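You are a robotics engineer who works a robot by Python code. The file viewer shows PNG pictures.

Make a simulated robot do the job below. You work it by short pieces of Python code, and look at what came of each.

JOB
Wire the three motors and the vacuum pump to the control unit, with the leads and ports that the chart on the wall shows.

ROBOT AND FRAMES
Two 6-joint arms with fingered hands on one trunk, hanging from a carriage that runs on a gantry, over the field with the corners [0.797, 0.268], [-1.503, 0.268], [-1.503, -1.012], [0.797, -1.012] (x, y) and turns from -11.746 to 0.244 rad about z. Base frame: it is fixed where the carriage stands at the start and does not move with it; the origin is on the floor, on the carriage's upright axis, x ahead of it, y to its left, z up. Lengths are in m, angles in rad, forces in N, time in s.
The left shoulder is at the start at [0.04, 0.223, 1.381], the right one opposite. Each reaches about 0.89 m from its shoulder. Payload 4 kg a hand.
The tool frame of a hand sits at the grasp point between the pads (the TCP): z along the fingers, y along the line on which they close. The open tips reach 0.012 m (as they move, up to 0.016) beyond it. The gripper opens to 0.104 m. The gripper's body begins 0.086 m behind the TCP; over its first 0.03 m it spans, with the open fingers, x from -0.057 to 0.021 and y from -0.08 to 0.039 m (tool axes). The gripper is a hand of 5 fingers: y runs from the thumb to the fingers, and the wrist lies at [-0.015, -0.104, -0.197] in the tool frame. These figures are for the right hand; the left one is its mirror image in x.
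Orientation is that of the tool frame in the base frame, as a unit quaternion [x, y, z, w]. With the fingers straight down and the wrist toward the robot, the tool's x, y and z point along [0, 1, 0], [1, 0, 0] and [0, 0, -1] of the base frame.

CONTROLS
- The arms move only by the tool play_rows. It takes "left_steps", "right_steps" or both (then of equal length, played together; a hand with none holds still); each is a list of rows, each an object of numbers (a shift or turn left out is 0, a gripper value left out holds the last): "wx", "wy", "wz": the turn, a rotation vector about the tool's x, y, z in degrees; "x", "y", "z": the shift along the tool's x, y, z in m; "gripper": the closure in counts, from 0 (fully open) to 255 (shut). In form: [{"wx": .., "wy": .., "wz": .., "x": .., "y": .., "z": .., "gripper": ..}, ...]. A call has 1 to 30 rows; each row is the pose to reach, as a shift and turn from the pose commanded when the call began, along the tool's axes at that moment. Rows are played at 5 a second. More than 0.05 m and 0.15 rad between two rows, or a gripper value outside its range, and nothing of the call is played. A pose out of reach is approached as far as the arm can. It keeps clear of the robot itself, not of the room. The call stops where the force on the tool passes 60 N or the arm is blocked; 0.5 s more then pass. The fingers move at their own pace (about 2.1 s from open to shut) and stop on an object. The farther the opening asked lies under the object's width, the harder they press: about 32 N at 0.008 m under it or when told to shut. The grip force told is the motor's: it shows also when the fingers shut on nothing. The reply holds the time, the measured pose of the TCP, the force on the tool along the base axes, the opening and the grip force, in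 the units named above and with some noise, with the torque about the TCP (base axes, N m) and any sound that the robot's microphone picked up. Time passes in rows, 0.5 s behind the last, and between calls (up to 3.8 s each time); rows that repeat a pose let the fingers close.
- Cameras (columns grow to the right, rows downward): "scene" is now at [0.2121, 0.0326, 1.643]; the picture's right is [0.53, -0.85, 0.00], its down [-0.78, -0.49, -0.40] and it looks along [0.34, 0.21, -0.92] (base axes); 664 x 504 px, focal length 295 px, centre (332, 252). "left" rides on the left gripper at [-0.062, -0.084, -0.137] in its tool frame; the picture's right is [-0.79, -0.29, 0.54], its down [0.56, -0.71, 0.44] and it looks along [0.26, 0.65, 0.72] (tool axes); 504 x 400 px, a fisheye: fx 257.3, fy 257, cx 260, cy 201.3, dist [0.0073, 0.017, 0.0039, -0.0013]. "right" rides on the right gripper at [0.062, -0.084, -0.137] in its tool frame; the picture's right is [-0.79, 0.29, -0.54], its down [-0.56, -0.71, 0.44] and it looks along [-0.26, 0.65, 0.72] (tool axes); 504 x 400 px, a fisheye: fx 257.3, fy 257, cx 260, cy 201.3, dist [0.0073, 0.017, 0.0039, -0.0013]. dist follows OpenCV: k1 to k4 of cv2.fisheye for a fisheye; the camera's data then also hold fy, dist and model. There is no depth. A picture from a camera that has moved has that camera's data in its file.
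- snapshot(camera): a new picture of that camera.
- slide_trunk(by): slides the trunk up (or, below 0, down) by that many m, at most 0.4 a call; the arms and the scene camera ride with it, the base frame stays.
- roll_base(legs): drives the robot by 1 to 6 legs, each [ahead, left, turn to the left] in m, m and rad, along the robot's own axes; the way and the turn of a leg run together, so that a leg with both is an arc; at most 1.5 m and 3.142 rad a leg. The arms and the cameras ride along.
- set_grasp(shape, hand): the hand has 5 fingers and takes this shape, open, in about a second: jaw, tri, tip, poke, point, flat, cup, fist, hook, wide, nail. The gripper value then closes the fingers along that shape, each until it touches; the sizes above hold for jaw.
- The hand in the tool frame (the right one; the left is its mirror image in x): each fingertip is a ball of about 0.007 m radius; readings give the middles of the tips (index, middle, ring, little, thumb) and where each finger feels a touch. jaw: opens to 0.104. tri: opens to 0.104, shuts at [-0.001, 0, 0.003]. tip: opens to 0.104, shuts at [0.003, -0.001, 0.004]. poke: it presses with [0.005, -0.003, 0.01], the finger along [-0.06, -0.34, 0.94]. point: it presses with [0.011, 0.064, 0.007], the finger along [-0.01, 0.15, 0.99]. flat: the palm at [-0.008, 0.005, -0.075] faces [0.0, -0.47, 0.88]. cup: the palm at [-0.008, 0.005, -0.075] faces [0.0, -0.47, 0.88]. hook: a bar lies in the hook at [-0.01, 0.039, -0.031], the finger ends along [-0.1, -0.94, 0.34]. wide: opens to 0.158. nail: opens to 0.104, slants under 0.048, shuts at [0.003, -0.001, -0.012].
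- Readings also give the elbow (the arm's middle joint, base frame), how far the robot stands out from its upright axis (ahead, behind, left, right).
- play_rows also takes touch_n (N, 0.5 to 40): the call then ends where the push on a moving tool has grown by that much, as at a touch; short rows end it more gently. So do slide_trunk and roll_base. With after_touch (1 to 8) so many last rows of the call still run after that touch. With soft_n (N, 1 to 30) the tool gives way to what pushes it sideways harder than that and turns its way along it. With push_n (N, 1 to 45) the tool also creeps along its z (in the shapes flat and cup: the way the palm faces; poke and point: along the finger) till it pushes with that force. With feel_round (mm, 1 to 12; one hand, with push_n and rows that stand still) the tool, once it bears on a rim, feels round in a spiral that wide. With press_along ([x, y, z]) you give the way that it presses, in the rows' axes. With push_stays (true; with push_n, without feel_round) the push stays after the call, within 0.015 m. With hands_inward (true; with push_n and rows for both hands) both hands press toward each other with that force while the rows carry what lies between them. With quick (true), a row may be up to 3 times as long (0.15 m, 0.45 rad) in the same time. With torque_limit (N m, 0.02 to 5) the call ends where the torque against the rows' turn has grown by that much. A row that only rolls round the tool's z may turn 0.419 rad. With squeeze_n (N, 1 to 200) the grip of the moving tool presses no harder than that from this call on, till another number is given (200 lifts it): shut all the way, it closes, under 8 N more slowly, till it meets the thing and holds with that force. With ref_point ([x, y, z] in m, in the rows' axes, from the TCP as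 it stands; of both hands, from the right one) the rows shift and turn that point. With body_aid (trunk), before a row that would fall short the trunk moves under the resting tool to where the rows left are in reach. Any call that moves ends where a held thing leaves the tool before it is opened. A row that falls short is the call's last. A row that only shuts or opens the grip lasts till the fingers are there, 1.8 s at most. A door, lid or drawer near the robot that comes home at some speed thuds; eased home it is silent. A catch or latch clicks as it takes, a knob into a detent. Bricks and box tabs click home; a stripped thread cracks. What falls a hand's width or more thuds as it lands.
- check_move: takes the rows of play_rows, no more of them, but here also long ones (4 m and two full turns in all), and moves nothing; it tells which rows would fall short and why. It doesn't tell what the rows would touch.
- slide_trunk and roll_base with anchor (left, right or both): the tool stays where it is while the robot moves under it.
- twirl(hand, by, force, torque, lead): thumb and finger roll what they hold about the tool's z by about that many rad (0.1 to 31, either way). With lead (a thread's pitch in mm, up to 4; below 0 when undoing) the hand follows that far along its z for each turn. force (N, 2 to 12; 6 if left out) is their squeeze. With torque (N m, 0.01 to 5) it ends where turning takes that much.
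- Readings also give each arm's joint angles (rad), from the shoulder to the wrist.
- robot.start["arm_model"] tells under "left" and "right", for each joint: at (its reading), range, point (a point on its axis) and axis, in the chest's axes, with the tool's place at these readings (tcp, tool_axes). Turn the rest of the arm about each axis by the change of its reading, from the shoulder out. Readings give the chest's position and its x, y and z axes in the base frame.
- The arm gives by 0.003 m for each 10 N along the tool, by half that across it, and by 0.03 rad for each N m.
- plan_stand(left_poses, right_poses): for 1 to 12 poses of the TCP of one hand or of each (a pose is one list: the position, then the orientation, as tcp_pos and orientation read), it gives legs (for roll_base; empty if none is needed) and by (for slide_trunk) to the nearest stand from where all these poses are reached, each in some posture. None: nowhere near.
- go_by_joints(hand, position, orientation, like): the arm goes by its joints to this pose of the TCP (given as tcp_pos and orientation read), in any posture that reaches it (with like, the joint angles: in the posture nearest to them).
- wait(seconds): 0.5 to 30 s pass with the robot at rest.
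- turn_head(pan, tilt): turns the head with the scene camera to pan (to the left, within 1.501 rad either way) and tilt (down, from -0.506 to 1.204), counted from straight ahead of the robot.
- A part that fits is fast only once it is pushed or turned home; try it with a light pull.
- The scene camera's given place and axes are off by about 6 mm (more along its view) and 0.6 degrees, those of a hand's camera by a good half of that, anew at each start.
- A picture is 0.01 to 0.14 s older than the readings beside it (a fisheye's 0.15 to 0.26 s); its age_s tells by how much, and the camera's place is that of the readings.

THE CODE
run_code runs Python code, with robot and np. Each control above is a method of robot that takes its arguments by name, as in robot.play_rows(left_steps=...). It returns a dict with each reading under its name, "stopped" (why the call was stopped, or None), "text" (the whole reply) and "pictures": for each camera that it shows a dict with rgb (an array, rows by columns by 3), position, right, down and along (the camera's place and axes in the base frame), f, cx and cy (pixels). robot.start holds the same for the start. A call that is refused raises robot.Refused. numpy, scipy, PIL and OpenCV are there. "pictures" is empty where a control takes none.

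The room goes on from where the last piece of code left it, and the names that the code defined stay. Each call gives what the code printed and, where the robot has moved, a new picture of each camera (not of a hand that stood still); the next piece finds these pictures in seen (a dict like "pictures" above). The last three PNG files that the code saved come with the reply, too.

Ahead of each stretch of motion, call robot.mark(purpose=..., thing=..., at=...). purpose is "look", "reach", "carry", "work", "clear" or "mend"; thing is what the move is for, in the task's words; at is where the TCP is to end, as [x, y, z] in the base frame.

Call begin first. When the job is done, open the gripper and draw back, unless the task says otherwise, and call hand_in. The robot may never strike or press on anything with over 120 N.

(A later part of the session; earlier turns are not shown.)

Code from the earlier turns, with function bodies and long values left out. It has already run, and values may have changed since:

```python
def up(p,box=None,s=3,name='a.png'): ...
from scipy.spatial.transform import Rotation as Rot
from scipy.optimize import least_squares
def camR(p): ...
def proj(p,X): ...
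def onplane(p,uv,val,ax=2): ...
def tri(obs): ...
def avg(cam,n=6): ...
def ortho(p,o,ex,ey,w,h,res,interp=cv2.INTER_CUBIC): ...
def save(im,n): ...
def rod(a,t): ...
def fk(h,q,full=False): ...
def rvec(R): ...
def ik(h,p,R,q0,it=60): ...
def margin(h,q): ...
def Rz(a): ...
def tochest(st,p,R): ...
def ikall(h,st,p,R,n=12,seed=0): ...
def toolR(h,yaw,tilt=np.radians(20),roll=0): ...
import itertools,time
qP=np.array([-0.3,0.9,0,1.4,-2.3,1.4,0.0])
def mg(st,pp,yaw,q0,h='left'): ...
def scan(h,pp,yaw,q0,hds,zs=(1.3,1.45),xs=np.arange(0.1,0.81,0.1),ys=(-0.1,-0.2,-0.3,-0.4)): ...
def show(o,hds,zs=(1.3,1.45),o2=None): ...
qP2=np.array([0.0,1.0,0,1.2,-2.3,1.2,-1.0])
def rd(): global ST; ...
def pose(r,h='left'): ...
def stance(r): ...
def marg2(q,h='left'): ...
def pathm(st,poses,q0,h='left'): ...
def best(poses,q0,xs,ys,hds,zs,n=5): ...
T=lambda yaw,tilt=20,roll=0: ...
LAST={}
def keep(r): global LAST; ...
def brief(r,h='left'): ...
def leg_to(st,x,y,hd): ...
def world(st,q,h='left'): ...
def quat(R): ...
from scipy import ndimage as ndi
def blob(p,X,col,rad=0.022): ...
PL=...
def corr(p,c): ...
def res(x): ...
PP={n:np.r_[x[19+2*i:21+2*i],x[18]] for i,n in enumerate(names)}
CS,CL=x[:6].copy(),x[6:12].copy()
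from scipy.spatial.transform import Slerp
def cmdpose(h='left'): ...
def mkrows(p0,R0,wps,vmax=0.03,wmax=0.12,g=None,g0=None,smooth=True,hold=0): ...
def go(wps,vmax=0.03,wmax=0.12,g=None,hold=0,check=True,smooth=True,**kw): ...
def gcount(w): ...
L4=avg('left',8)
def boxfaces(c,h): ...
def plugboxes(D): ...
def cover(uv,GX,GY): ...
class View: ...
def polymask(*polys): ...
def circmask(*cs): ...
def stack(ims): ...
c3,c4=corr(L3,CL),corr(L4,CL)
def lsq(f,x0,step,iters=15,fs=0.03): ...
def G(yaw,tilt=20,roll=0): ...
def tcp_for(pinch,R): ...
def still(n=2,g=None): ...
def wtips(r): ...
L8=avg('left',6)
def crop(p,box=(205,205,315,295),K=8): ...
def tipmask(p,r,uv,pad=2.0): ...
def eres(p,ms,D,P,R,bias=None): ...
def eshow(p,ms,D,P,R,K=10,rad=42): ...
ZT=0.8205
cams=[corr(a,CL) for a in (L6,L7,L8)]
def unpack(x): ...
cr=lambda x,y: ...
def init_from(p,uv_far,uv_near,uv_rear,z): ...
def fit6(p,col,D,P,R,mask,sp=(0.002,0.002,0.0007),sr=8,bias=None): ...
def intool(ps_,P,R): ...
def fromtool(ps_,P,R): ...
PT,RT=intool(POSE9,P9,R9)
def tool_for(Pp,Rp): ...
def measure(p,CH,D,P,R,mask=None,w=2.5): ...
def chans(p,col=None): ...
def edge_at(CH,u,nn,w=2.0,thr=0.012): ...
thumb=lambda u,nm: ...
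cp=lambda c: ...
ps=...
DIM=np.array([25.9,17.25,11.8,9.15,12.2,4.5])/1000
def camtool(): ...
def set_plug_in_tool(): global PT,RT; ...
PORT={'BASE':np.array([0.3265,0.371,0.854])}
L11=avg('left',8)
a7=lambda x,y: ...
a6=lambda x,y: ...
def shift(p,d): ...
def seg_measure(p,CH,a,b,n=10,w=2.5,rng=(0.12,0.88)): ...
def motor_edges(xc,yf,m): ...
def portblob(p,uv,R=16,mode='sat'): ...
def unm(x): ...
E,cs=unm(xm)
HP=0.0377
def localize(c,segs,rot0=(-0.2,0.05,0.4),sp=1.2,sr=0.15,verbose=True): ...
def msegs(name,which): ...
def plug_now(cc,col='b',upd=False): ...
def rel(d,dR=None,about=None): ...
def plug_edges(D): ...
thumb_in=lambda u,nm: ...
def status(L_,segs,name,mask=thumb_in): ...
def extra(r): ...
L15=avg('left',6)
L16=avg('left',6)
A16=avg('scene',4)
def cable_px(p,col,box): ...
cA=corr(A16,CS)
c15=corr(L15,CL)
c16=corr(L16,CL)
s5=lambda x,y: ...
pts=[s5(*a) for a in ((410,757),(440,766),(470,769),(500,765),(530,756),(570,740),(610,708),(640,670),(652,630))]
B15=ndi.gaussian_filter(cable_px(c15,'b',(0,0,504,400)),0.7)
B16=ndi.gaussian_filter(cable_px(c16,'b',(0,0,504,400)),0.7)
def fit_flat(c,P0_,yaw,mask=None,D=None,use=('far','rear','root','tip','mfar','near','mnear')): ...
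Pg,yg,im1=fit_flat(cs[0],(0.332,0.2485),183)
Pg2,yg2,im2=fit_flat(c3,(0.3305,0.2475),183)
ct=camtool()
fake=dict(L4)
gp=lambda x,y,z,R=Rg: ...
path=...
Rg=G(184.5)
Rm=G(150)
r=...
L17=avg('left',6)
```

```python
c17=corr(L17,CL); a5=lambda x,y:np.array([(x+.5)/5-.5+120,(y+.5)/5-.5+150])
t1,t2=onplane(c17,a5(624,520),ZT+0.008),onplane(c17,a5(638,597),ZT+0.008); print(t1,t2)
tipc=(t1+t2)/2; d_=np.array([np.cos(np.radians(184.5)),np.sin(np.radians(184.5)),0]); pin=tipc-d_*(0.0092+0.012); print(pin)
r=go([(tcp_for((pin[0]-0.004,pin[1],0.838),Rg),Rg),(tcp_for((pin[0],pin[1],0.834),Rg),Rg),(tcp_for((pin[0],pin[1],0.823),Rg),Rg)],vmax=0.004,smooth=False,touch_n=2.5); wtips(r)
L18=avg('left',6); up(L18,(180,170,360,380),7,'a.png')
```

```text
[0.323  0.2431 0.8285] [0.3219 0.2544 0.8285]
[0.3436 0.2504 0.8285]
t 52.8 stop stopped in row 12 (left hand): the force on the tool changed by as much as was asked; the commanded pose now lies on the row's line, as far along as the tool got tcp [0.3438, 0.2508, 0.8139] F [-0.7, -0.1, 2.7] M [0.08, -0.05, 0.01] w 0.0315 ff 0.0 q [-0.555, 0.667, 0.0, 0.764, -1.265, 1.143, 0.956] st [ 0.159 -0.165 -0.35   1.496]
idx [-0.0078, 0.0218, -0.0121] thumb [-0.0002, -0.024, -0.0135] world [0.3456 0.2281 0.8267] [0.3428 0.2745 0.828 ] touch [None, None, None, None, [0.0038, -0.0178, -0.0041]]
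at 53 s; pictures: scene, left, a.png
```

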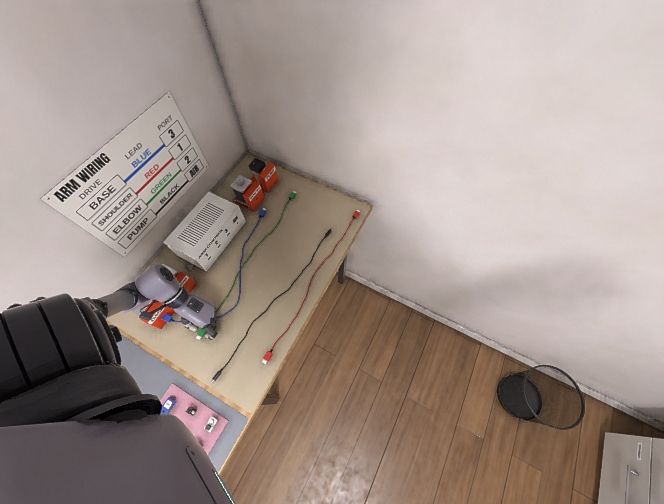

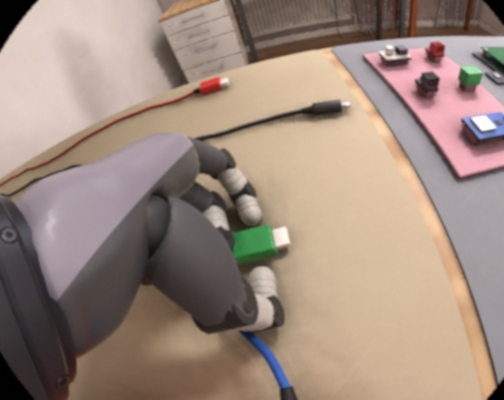

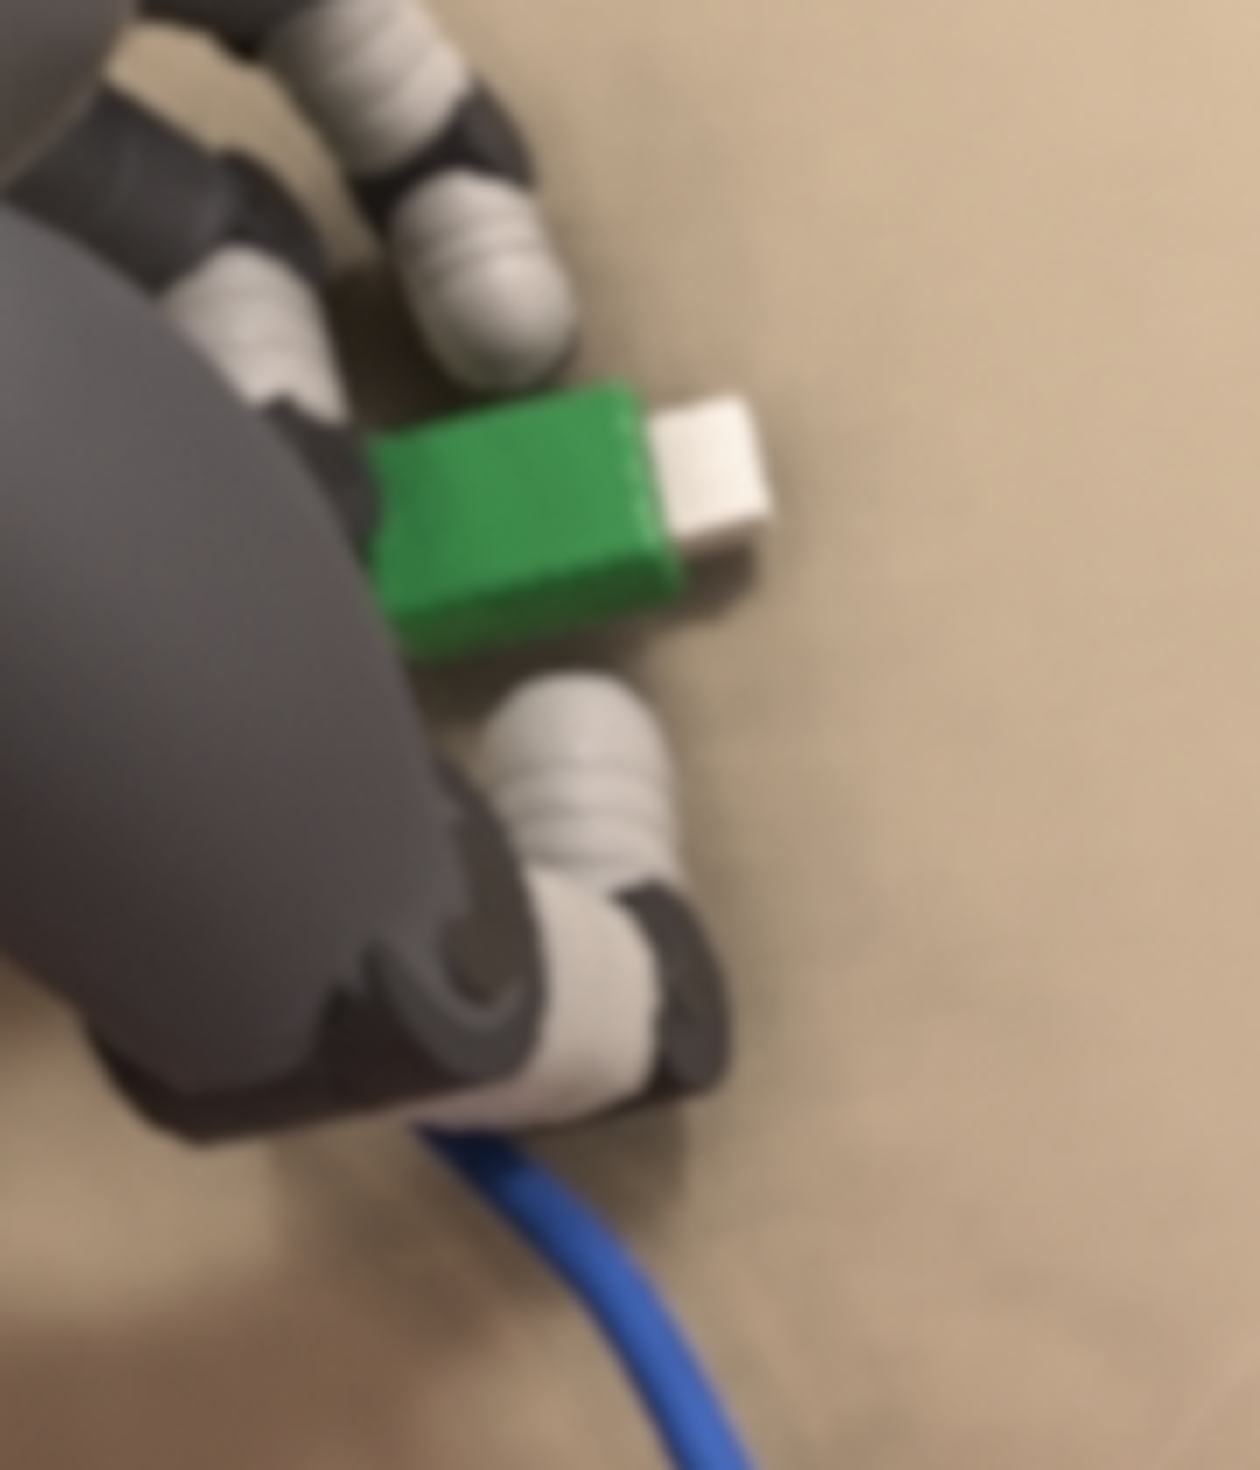

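```python
p0,R0_=cmdpose()
rows,_=mkrows(p0,R0_,[(p0-d_*0.0032+[0,-0.0005,0],R0_)],vmax=0.004,smooth=False)
rows=rows+[dict(rows[-1]),dict(rows[-1],gripper=255.),dict(rows[-1],gripper=255.)]
r=keep(robot.play_rows(left_steps=rows,squeeze_n=6,push_n=3,press_along=(R0_.T@[0,0,-1.]).tolist())); brief(r); wtips(r)
r=keep(robot.play_rows(left_steps=still(2,255),squeeze_n=25)); brief(r); wtips(r)
L19=avg('left',6); POSE19=pose(r); c19=corr(L19,CL)
save(np.concatenate([crop(L8),crop(L19)],1),'a.png')
```

```text
t 54.1 stop None tcp [0.3452, 0.2498, 0.8155] F [-1.2, 1.8, 4.0] M [0.09, -0.05, 0.02] w 0.0168 ff 0.2 q [-0.546, 0.667, 0.0, 0.759, -1.272, 1.145, 0.96] st [ 0.159 -0.165 -0.35   1.496]
idx [-0.0072, 0.0117, -0.0118] thumb [-0.0009, -0.0191, -0.0132] world [0.3452 0.2371 0.8284] [0.3445 0.2685 0.8292] touch [[-0.0049, 0.0055, -0.0107], None, None, None, [0.0018, -0.0124, -0.0062]]
t 55.0 stop None tcp [0.3451, 0.2495, 0.8155] F [-1.0, 0.5, 3.3] M [-0.01, -0.03, 0.06] w 0.0114 ff 25.1 q [-0.546, 0.665, 0.0, 0.761, -1.271, 1.145, 0.958] st [ 0.159 -0.165 -0.35   1.496]
idx [-0.0076, 0.0095, -0.012] thumb [0.0003, -0.0179, -0.0127] world [0.3443 0.2388 0.8288] [0.3456 0.2673 0.8283] touch [[-0.0029, 0.0061, -0.0077], None, None, None, [-0.0032, -0.012, -0.0105]]
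at 55 s; pictures: scene, left, a.png
```

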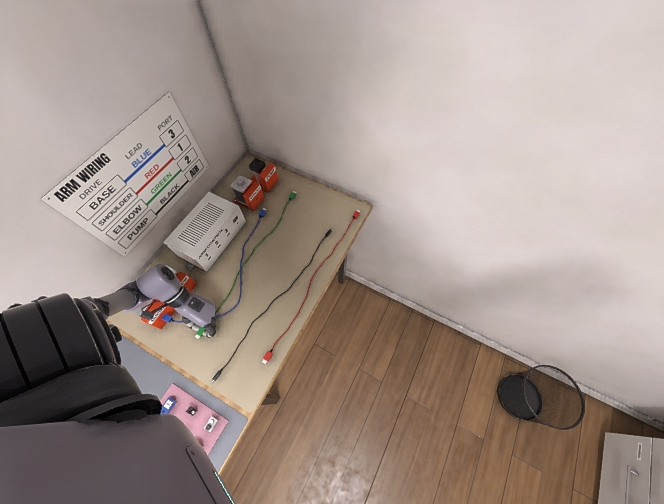

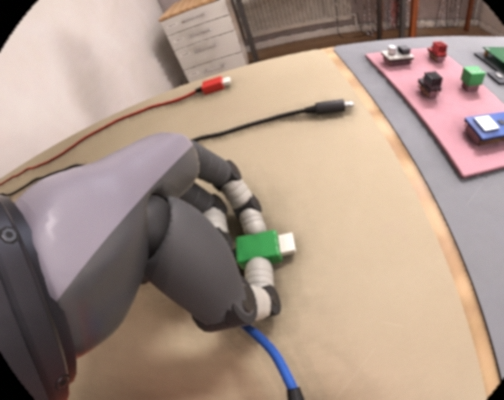

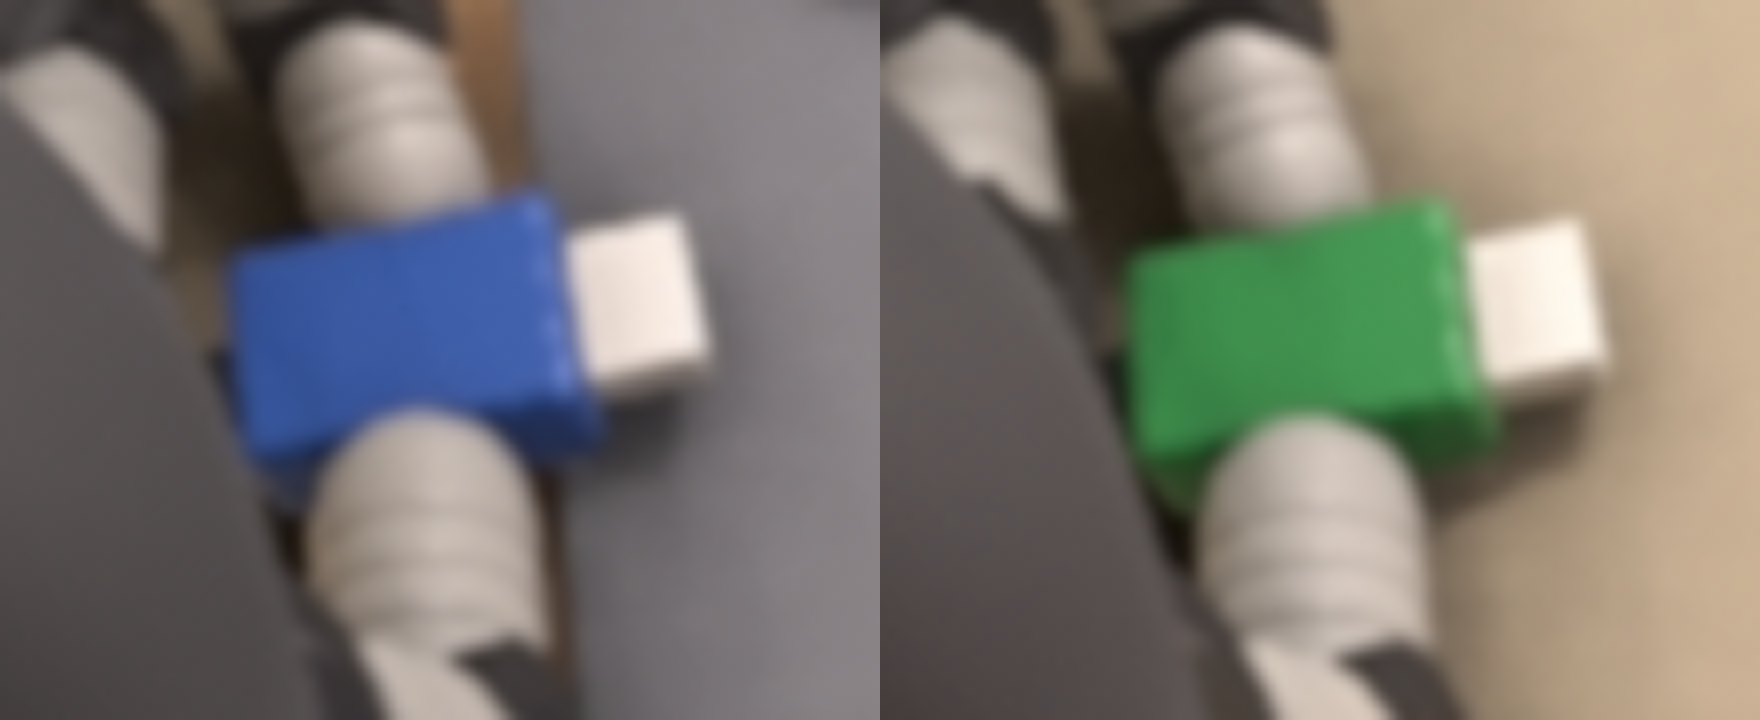

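```python
P_,R_,dx,ms,sd=fit6(c19,None,DIM,*fromtool(cp(c19),*intool(cp(cams[2]),*ps[2])),thumb,sp=(0.003,0.002,0.0003)); print(dx,sd,P_,Rot.from_matrix(R_).as_euler('ZYX',degrees=True))
PC,RC=intool(cp(c19),P_,R_)
robot.mark(purpose="carry",thing="green lead to the ELBOW motor",at=[0.425,0.357,0.848])
p0,R0_=cmdpose()
r=go([(p0+[-0.008,-0.006,0.010],R0_),(p0+[-0.035,-0.04,0.02],R0_),(p0+[-0.03,-0.05,0.06],Rz(np.radians(-12))@R0_)],vmax=0.02); wtips(r)
L20=avg('left',6); A20=avg('scene',3); c20=corr(L20,CL)
P_,R_,dx,ms,sd=fit6(c20,None,DIM,*fromtool(cp(c20),PC,RC),thumb); print(dx,sd,P_,Rot.from_matrix(R_).as_euler('ZYX',degrees=True))
save(eshow(c20,ms,DIM,P_,R_),'a.png'); up(A20,(110,160,380,390),5,'b.png')
```

```text
[ 1.4238 -0.7414 -0.0183 -1.9981 -0.5583 -0.986 ] 0.30088276038179634 [0.3324 0.2527 0.8269] [179.9041  -0.2413  -2.1761]
t 56.9 stop None tcp [0.3161, 0.1999, 0.8742] F [-0.3, -0.3, 0.1] M [0.01, 0.02, -0.04] w 0.0099 ff 10.9 q [-0.819, 0.77, 0.0, 1.279, -1.365, 1.037, 1.175] st [ 0.159 -0.165 -0.35   1.496]
idx [-0.007, 0.0104, -0.0109] thumb [0.0006, -0.0159, -0.0132] world [0.3135 0.1888 0.8862] [0.3208 0.2152 0.8873] touch [[-0.004, 0.0061, -0.0088], None, None, None, [-0.001, -0.0114, -0.0113]]
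[-0.5654 -1.2052  0.1121 -2.809  -0.2202 -3.1926] 0.31831148078168003 [0.3047 0.2048 0.8872] [164.9773  -1.0148  -4.8128]
at 57 s; pictures: scene, left, a.png, b.png
```

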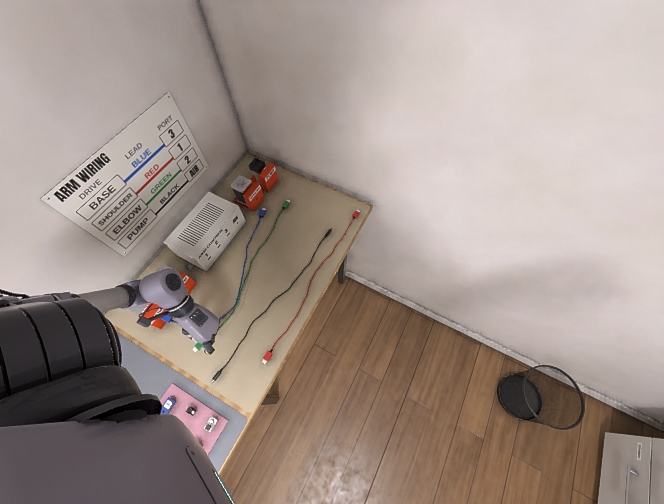

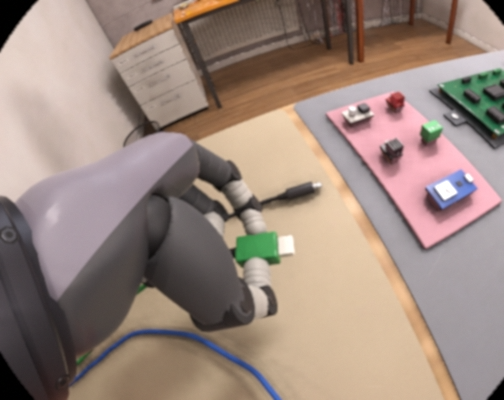

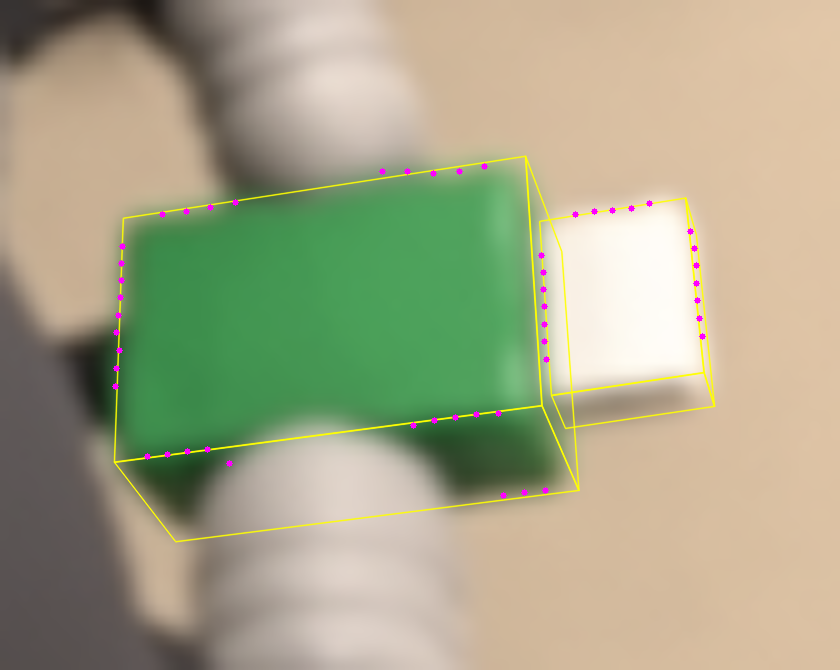

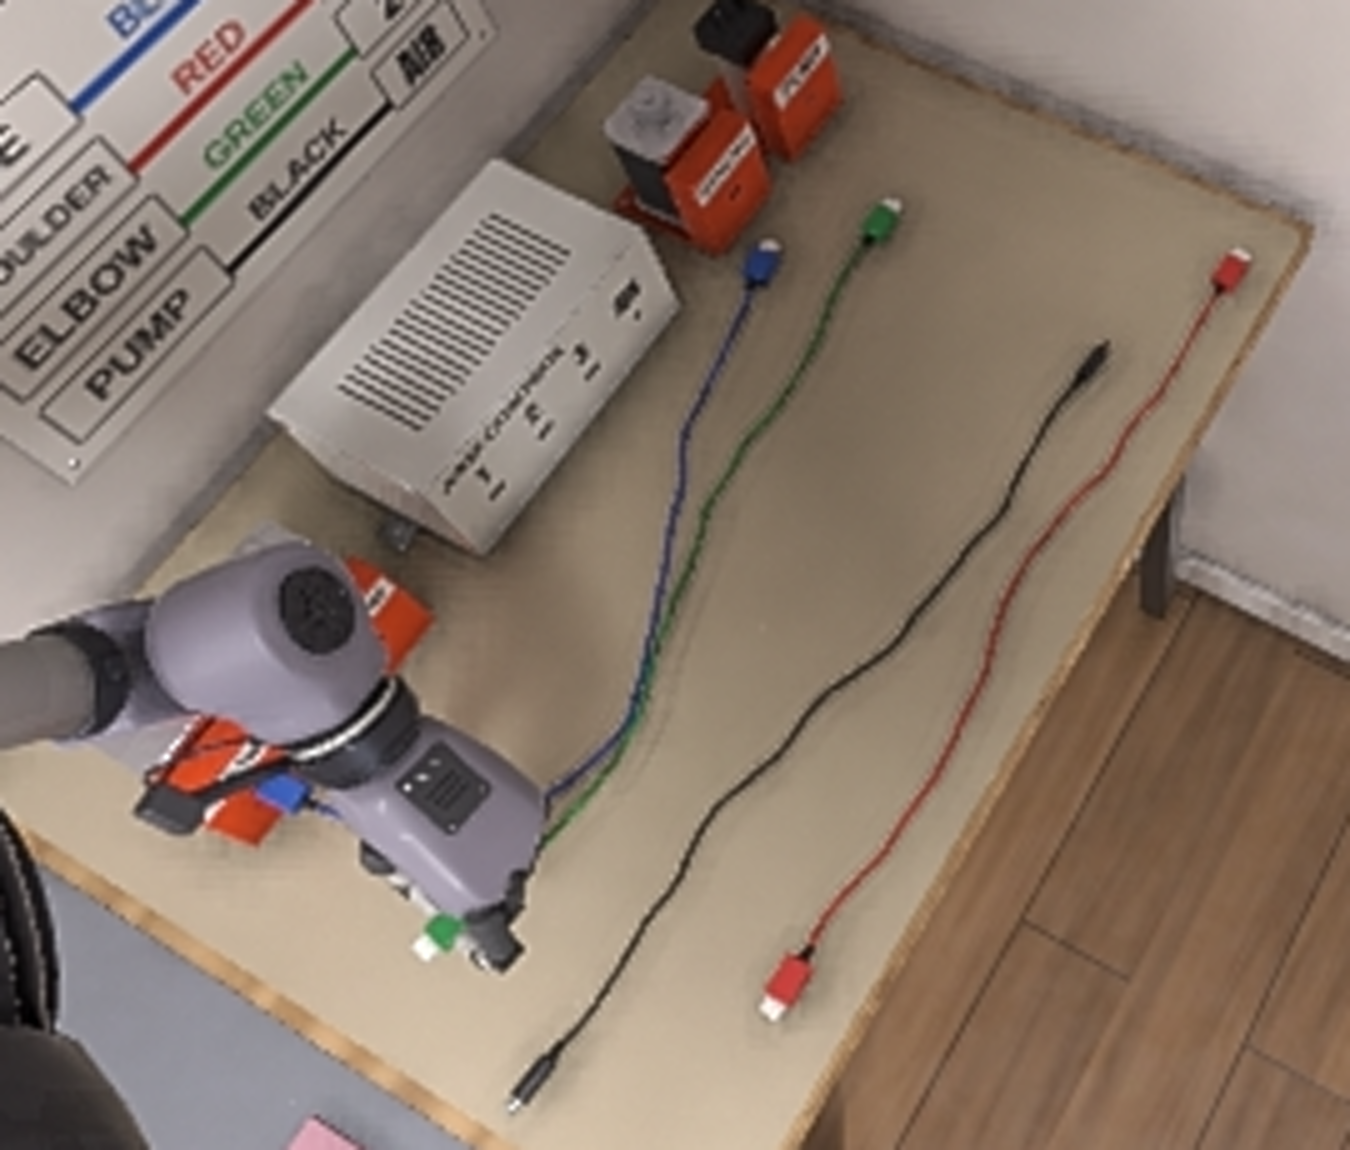

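```python
PC,RC=intool(cp(c20),P_,R_); set_plug_in_tool()
YAW=np.radians(90)
r=go([tool_for((0.37,0.235,0.905),Rz(np.radians(128))),tool_for((0.425,0.29,0.885),Rz(np.radians(93))),tool_for(PORT['ELBOW']+[0,-0.045,0],Rz(YAW))],g=255,squeeze_n=25); wtips(r)
L21=avg('left',8); c21=corr(L21,CL); up(L21,(200,130,460,360),6,'a.png')
cc=localize(c21,msegs('ELBOW','bot left topleft topback rback rbot lb lt lr')+msegs('BASE','topback rback rbot topleft'))
Pp,Rp,P_,R_,ms=plug_now(cc); save(eshow(cc,ms,DIM,P_,R_),'b.png')
uv=proj(cc,PORT['ELBOW']); pb_=portblob(cc,uv,14); print(uv,pb_,onplane(cc,pb_[0],ZT+HP))
print('tip-port',(Pp+Rp@[DIM[3],0,0]-PORT['ELBOW'])*1000,(P_+R_@[DIM[3],0,0]-PORT['ELBOW'])*1000)
```

```text
t 60.4 stop None tcp [0.4251, 0.3097, 0.8486] F [-0.4, 0.2, -0.6] M [0.01, 0.0, 0.01] w 0.0089 ff 11.0 q [-0.222, 0.726, 0.0, 0.918, -2.393, 1.628, 0.272] st [ 0.159 -0.165 -0.35   1.496]
idx [-0.007, 0.0104, -0.0109] thumb [0.0006, -0.0159, -0.0132] world [0.4147 0.3097 0.8616] [0.4422 0.3093 0.8603] touch [[-0.0034, 0.006, -0.0072], None, None, None, [-0.0025, -0.0114, -0.009]]
shift [ 0.5   1.04  1.29 -0.08 -0.14  0.5 ] edge res [0.03, 0.09, 0.11, 0.08, 0.02, -0.02, 0.3, -0.19, -0.23, 0.05, 0.82, 0.73, -0.19]
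in-hand change [-0.18  0.06 -0.31 -1.15 -1.11 -1.04] 0.43 ypr [90.2  0.2 -0.2] [89.2 -0.9 -1.3]
[353.6304 232.6734] (array([352.8661, 231.8036]), np.float64(65.875)) [0.4277 0.3679 0.8582]
tip-port [  1.9767 -37.5438   1.3802] [  2.0804 -37.7299   1.2546]
at 60 s; pictures: scene, left, a.png, b.png
```

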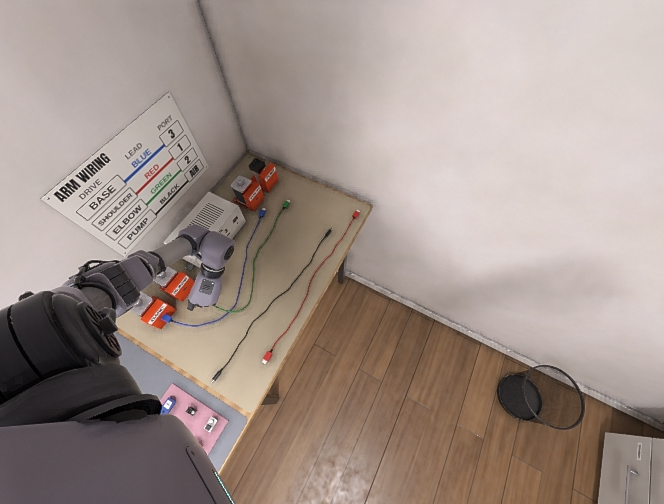

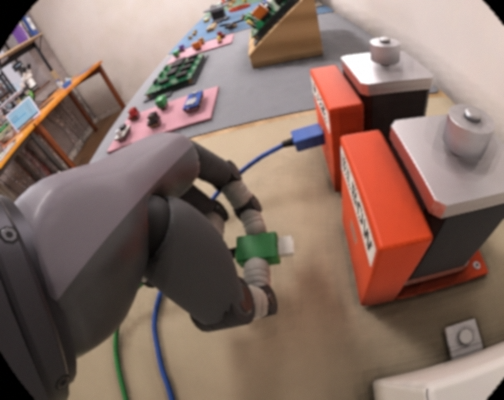

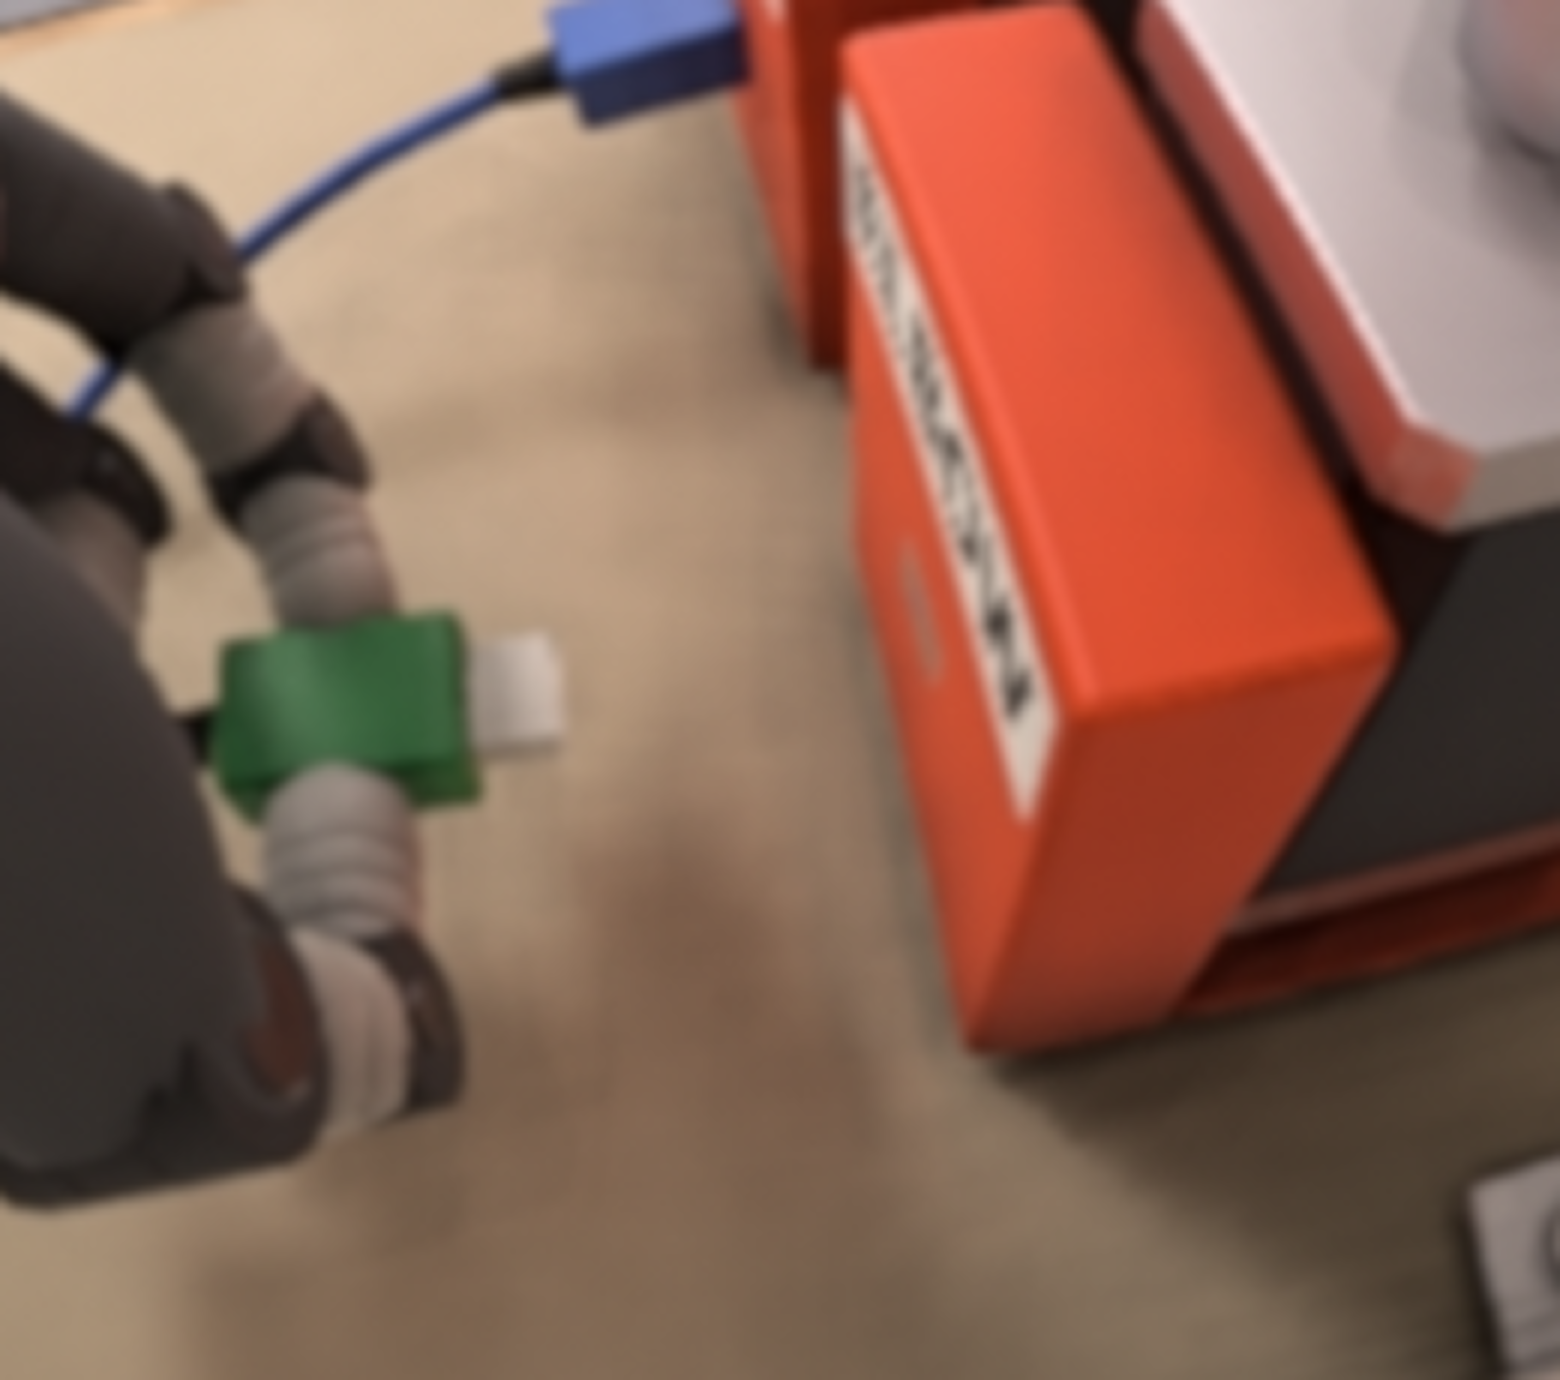

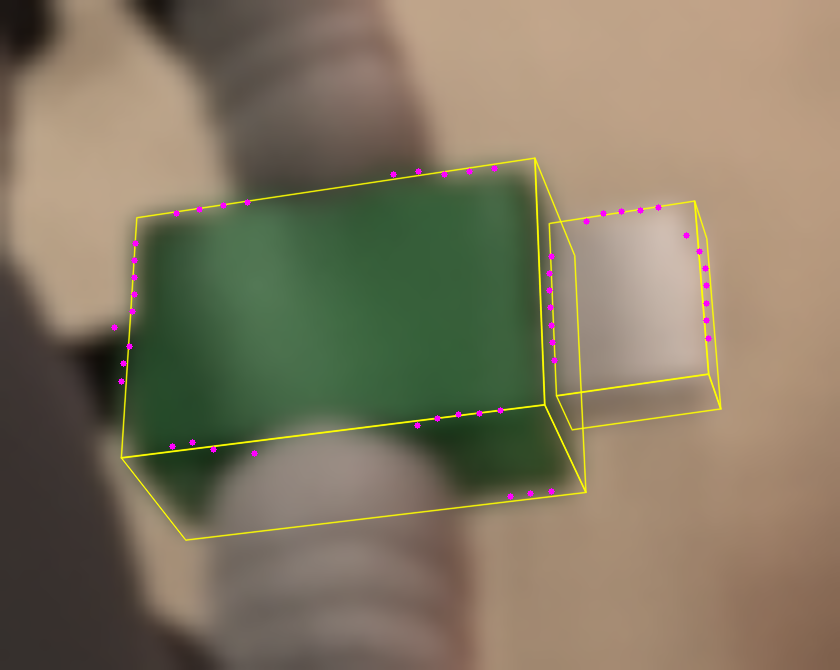

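```python
def approach(delta,dR=None,touch=4,over=0.008):
    """delta: tip -> port mouth (base frame)"""
    p0,R0_=cmdpose(); delta=np.asarray(delta,float); dR=np.eye(3) if dR is None else dR
    a=rel(delta+[0,-0.012,0],dR); b=rel(delta+[0,-0.003,0],dR); c=rel(delta+[0,over,0],dR)
    def rows_between(u,v,step):
        n=max(1,int(np.ceil(np.linalg.norm(v[0]-u[0])/step))); sl=Slerp([0,1],Rot.from_matrix([u[1],v[1]])); out=[]
        for i in range(1,n+1):
            d=R0_.T@(u[0]+(v[0]-u[0])*i/n-p0); w=np.degrees(Rot.from_matrix(R0_.T@sl(i/n).as_matrix()).as_rotvec())
            out.append(dict(x=float(d[0]),y=float(d[1]),z=float(d[2]),wx=float(w[0]),wy=float(w[1]),wz=float(w[2]),gripper=255.))
        return out
    rows=rows_between((p0,R0_),a,0.005)+rows_between(a,b,0.003)+rows_between(b,c,0.0015)
    r=keep(robot.play_rows(left_steps=rows,touch_n=touch,squeeze_n=25)); brief(r); extra(r)
    print('past expected mouth (mm)',((pose(r)[0]-rel_target(p0,R0_,delta,dR))*1000).round(1)); return r
def rel_target(p0,R0_,d,dR):
    a=p0+R0_@(PT+RT@[DIM[3],0,0]); return a+d-dR@(a-p0)
robot.mark(purpose="work",thing="green lead into the ELBOW motor",at=(cmdpose()[0]+[-0.0024,0.047,-0.001]).tolist())
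r=approach([-0.0024,0.0376,-0.0009]); wtips(r)
L22=avg('left',4); up(L22,(220,170,350,300),8,'a.png')
```

```text
t 63.8 stop stopped in row 15 (left hand): the force on the tool changed by as much as was asked; the commanded pose now lies on the row's line, as far along as the tool got tcp [0.4236, 0.3464, 0.8458] F [1.3, -3.0, -0.3] M [0.03, 0.01, 0.0] w 0.0089 ff 18.8 q [-0.201, 0.759, 0.0, 0.798, -2.381, 1.573, 0.178] st [ 0.159 -0.165 -0.35   1.496]
["stopped in row 15 (left hand): the force on the tool changed by as much as was asked; the commanded pose now lies on the row's line, as far along as the tool got"]
past expected mouth (mm) [ 0.9 -0.9 -1.9]
idx [-0.007, 0.0104, -0.0109] thumb [0.0006, -0.0159, -0.0132] world [0.4132 0.3464 0.8588] [0.4407 0.346  0.8575] touch [[-0.0043, 0.006, -0.0078], None, None, None, [-0.0016, -0.012, -0.01]]
at 64 s; pictures: scene, left, a.png
```

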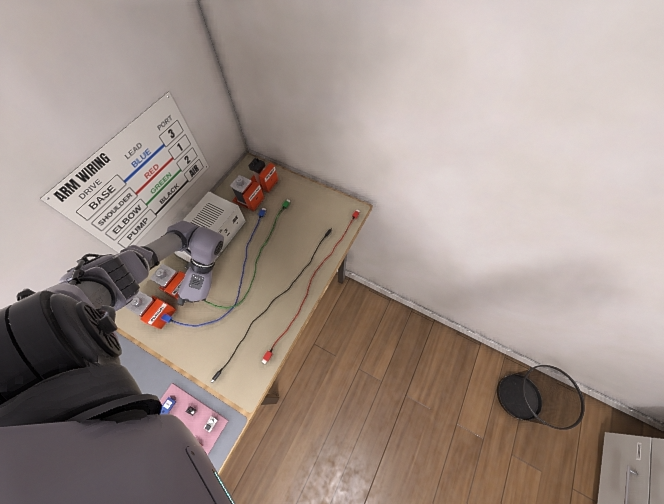

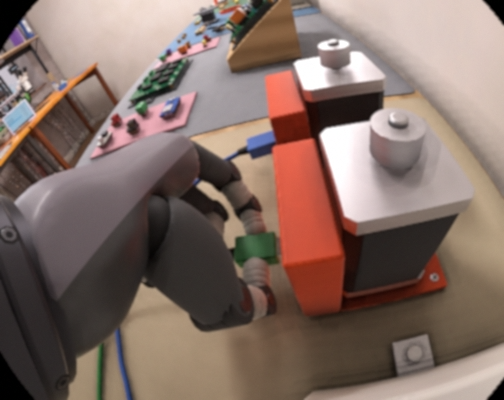

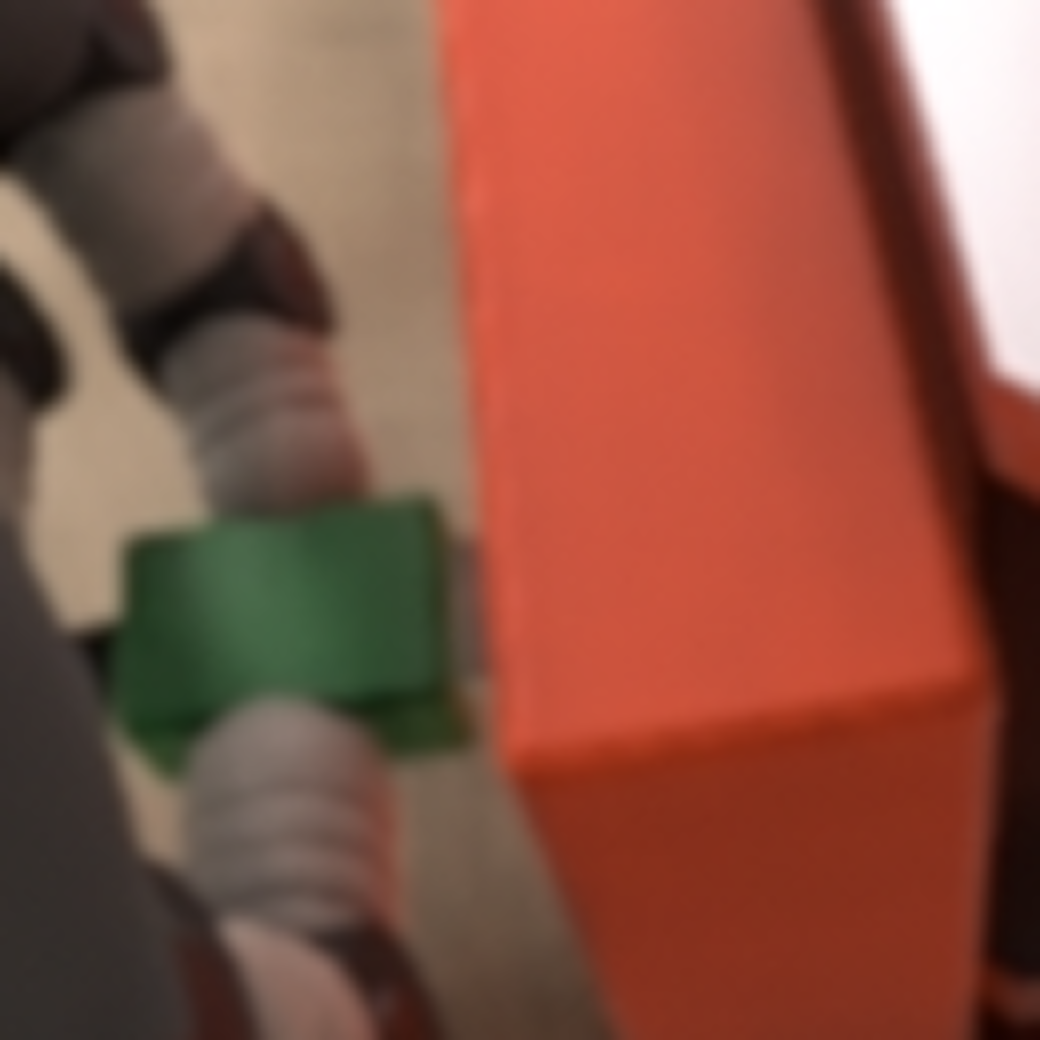

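```python
def seat(push=14,rad=3,**kw):
    p_a,R_a=cmdpose()
    r=keep(robot.play_rows(left_steps=still(3),push_n=push,feel_round=rad,press_along=(R_a.T@[0,1.,0]).tolist(),**kw)); brief(r); wtips(r); extra(r)
    print('moved',((pose(r)[0]-p_a)*1000).round(1),'turned',(Rot.from_matrix(pose(r)[1]@R_a.T).as_rotvec()*57.3).round(1)); return r
def pull(n=3):
    p_a,R_a=cmdpose()
    r=keep(robot.play_rows(left_steps=still(4),push_n=n,press_along=(R_a.T@[0,-1.,0]).tolist())); brief(r); extra(r)
    print('moved',((pose(r)[0]-p_a)*1000).round(1)); return r
r=seat()
L23=avg('left',4); up(L23,(220,170,350,300),8,'a.png')
```

```text
t 74.7 stop stopped in row 3 (left hand): it sank and bears again, or is held from two sides; the commanded pose is now the measured one tcp [0.4246, 0.3579, 0.8491] F [1.8, -3.7, -1.8] M [0.07, 0.0, -0.01] w 0.0084 ff 24.7 q [-0.243, 0.768, 0.0, 0.873, -2.426, 1.545, 0.284] st [ 0.159 -0.165 -0.35   1.496]
idx [-0.007, 0.0104, -0.0109] thumb [0.0006, -0.0159, -0.0132] world [0.4136 0.3567 0.8615] [0.4411 0.3561 0.8614] touch [[-0.0049, 0.0064, -0.0107], None, None, None, [-0.0013, -0.0099, -0.0105]]
['the left tool went since the first touch: [0.0012, 0.0113, 0.0031]', 'heard: snap', 'stopped in row 3 (left hand): it sank and bears again, or is held from two sides; the commanded pose is now the measured one']
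moved [ 1.  11.5  3.3] turned [ 5.6 -2.5 -0.6]
at 75 s; pictures: scene, left, a.png
```

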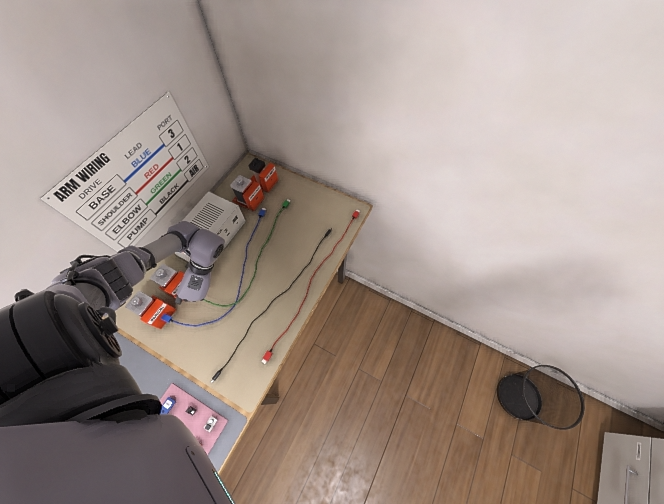

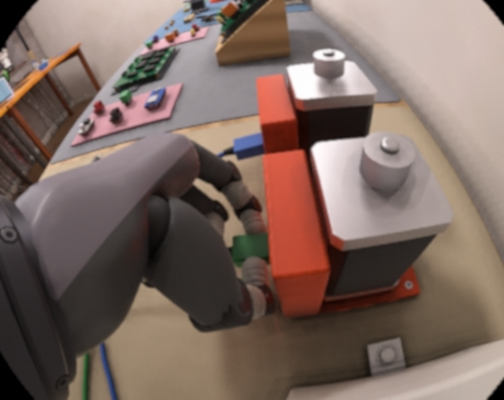

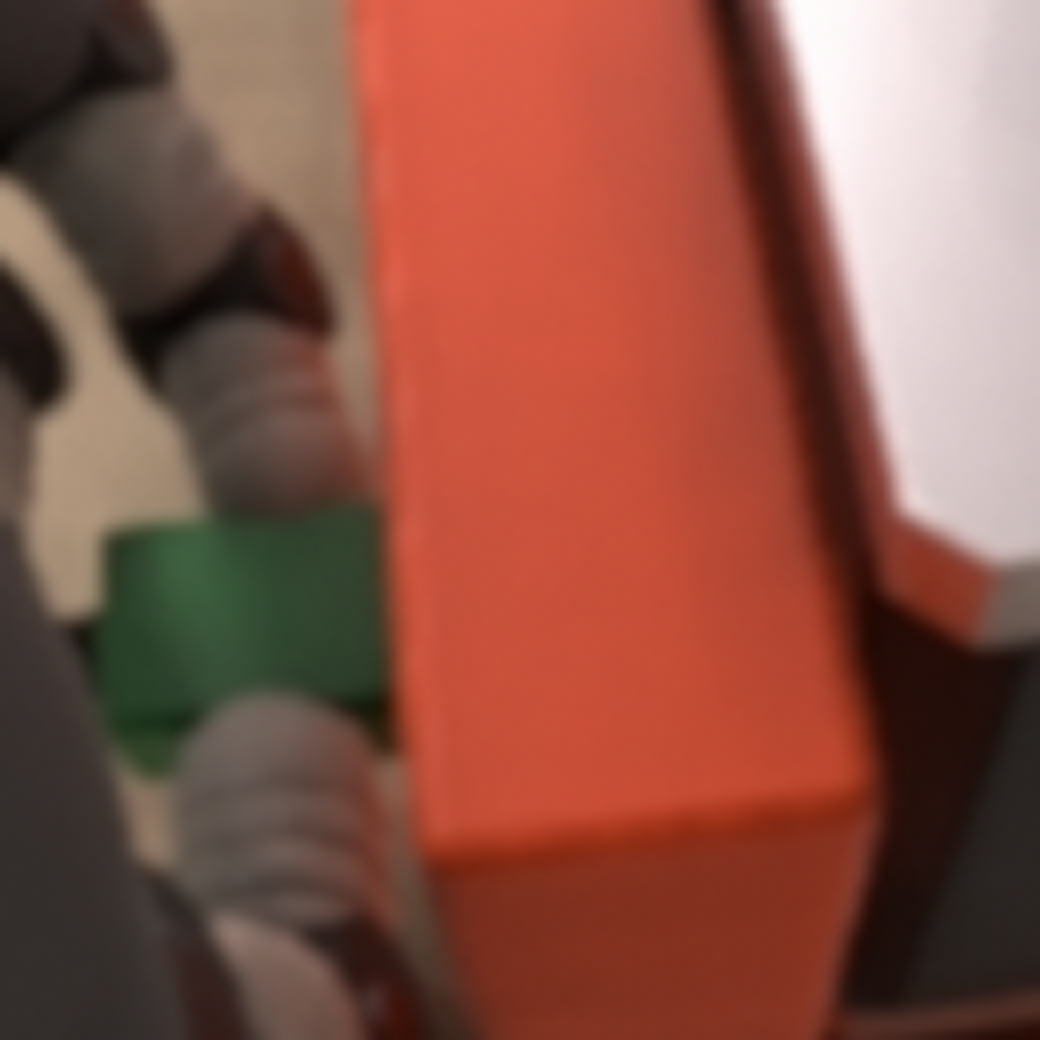

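```python
r=pull()
HPZ=0.039
A23=avg('scene',4); cA=corr(A23,CS)
for n,g_ in (('gf',(0.88,0.27,0.829)),('bf',PP['bf']),('rf',PP['rf']),('kf',PP['kf'])):
    PP[n]=onplane(cA,blob(A23,g_,PL[n][1]),0.829); print(n,PP[n])
t0=time.time()
pk=lambda x,y,z,yaw:(tcp_for((x,y,z),G(yaw)),G(yaw))
pt=lambda x,y,z,yaw=90:tool_for((x,y,z),Rz(np.radians(yaw)))
print('pick+port'); o=best([pk(0.875,0.27,0.87,3),pk(0.875,0.27,0.828,3),pt(0.75,0.27,0.88,40),pt(0.62,0.27,0.87),pt(0.6,0.368,0.86)],qP2,np.arange(0.1,0.5,0.05),np.arange(-0.45,-0.1,0.05),(-0.3,-0.45,-0.6),(1.25,1.3,1.35,1.4),6)
print(time.time()-t0)
```

```text
t 75.7 stop None tcp [0.4246, 0.3557, 0.8505] F [0.3, 3.7, -4.2] M [-0.09, 0.05, -0.02] w 0.0078 ff 25.2 q [-0.243, 0.764, 0.0, 0.881, -2.433, 1.552, 0.291] st [ 0.159 -0.165 -0.35   1.496]
[]
moved [ 0.  -2.2  1.4]
gf [0.8739 0.2758 0.829 ]
bf [0.7972 0.334  0.829 ]
rf [0.9574 0.021  0.829 ]
kf [0.8368 0.0742 0.829 ]
pick+port
0.22 [ 0.25 -0.3  -0.45  1.3 ] [[-0.16, 1.23, 1.08, -2.51, 1.16, -1.02], [-0.63, 1.31, 0.74, -1.68, 1.6, -0.05]]
0.21 [ 0.3  -0.25 -0.6   1.4 ] [[-0.54, 1.17, 1.15, -2.52, 1.0, -0.65], [-0.8, 1.07, 0.76, -1.62, 1.37, 0.03]]
0.2 [ 0.3  -0.3  -0.45  1.35] [[-0.35, 1.21, 1.15, -2.52, 1.06, -0.87], [-0.67, 1.2, 0.75, -1.71, 1.5, -0.04]]
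0.16 [ 0.4  -0.35 -0.3   1.35] [[-0.51, 1.28, 1.3, -2.51, 0.98, -0.8], [-0.73, 1.23, 0.8, -1.74, 1.42, -0.1]]
0.16 [ 0.4  -0.3  -0.45  1.4 ] [[-0.69, 1.23, 1.33, -2.57, 0.94, -0.54], [-0.88, 1.09, 0.83, -1.67, 1.29, -0.01]]
0.15 [ 0.2  -0.25 -0.6   1.35] [[-0.12, 1.13, 0.88, -2.57, 1.09, -1.0], [-0.48, 1.15, 0.56, -1.8, 1.6, -0.06]]
11.75643253326416
at 76 s; pictures: scene
```

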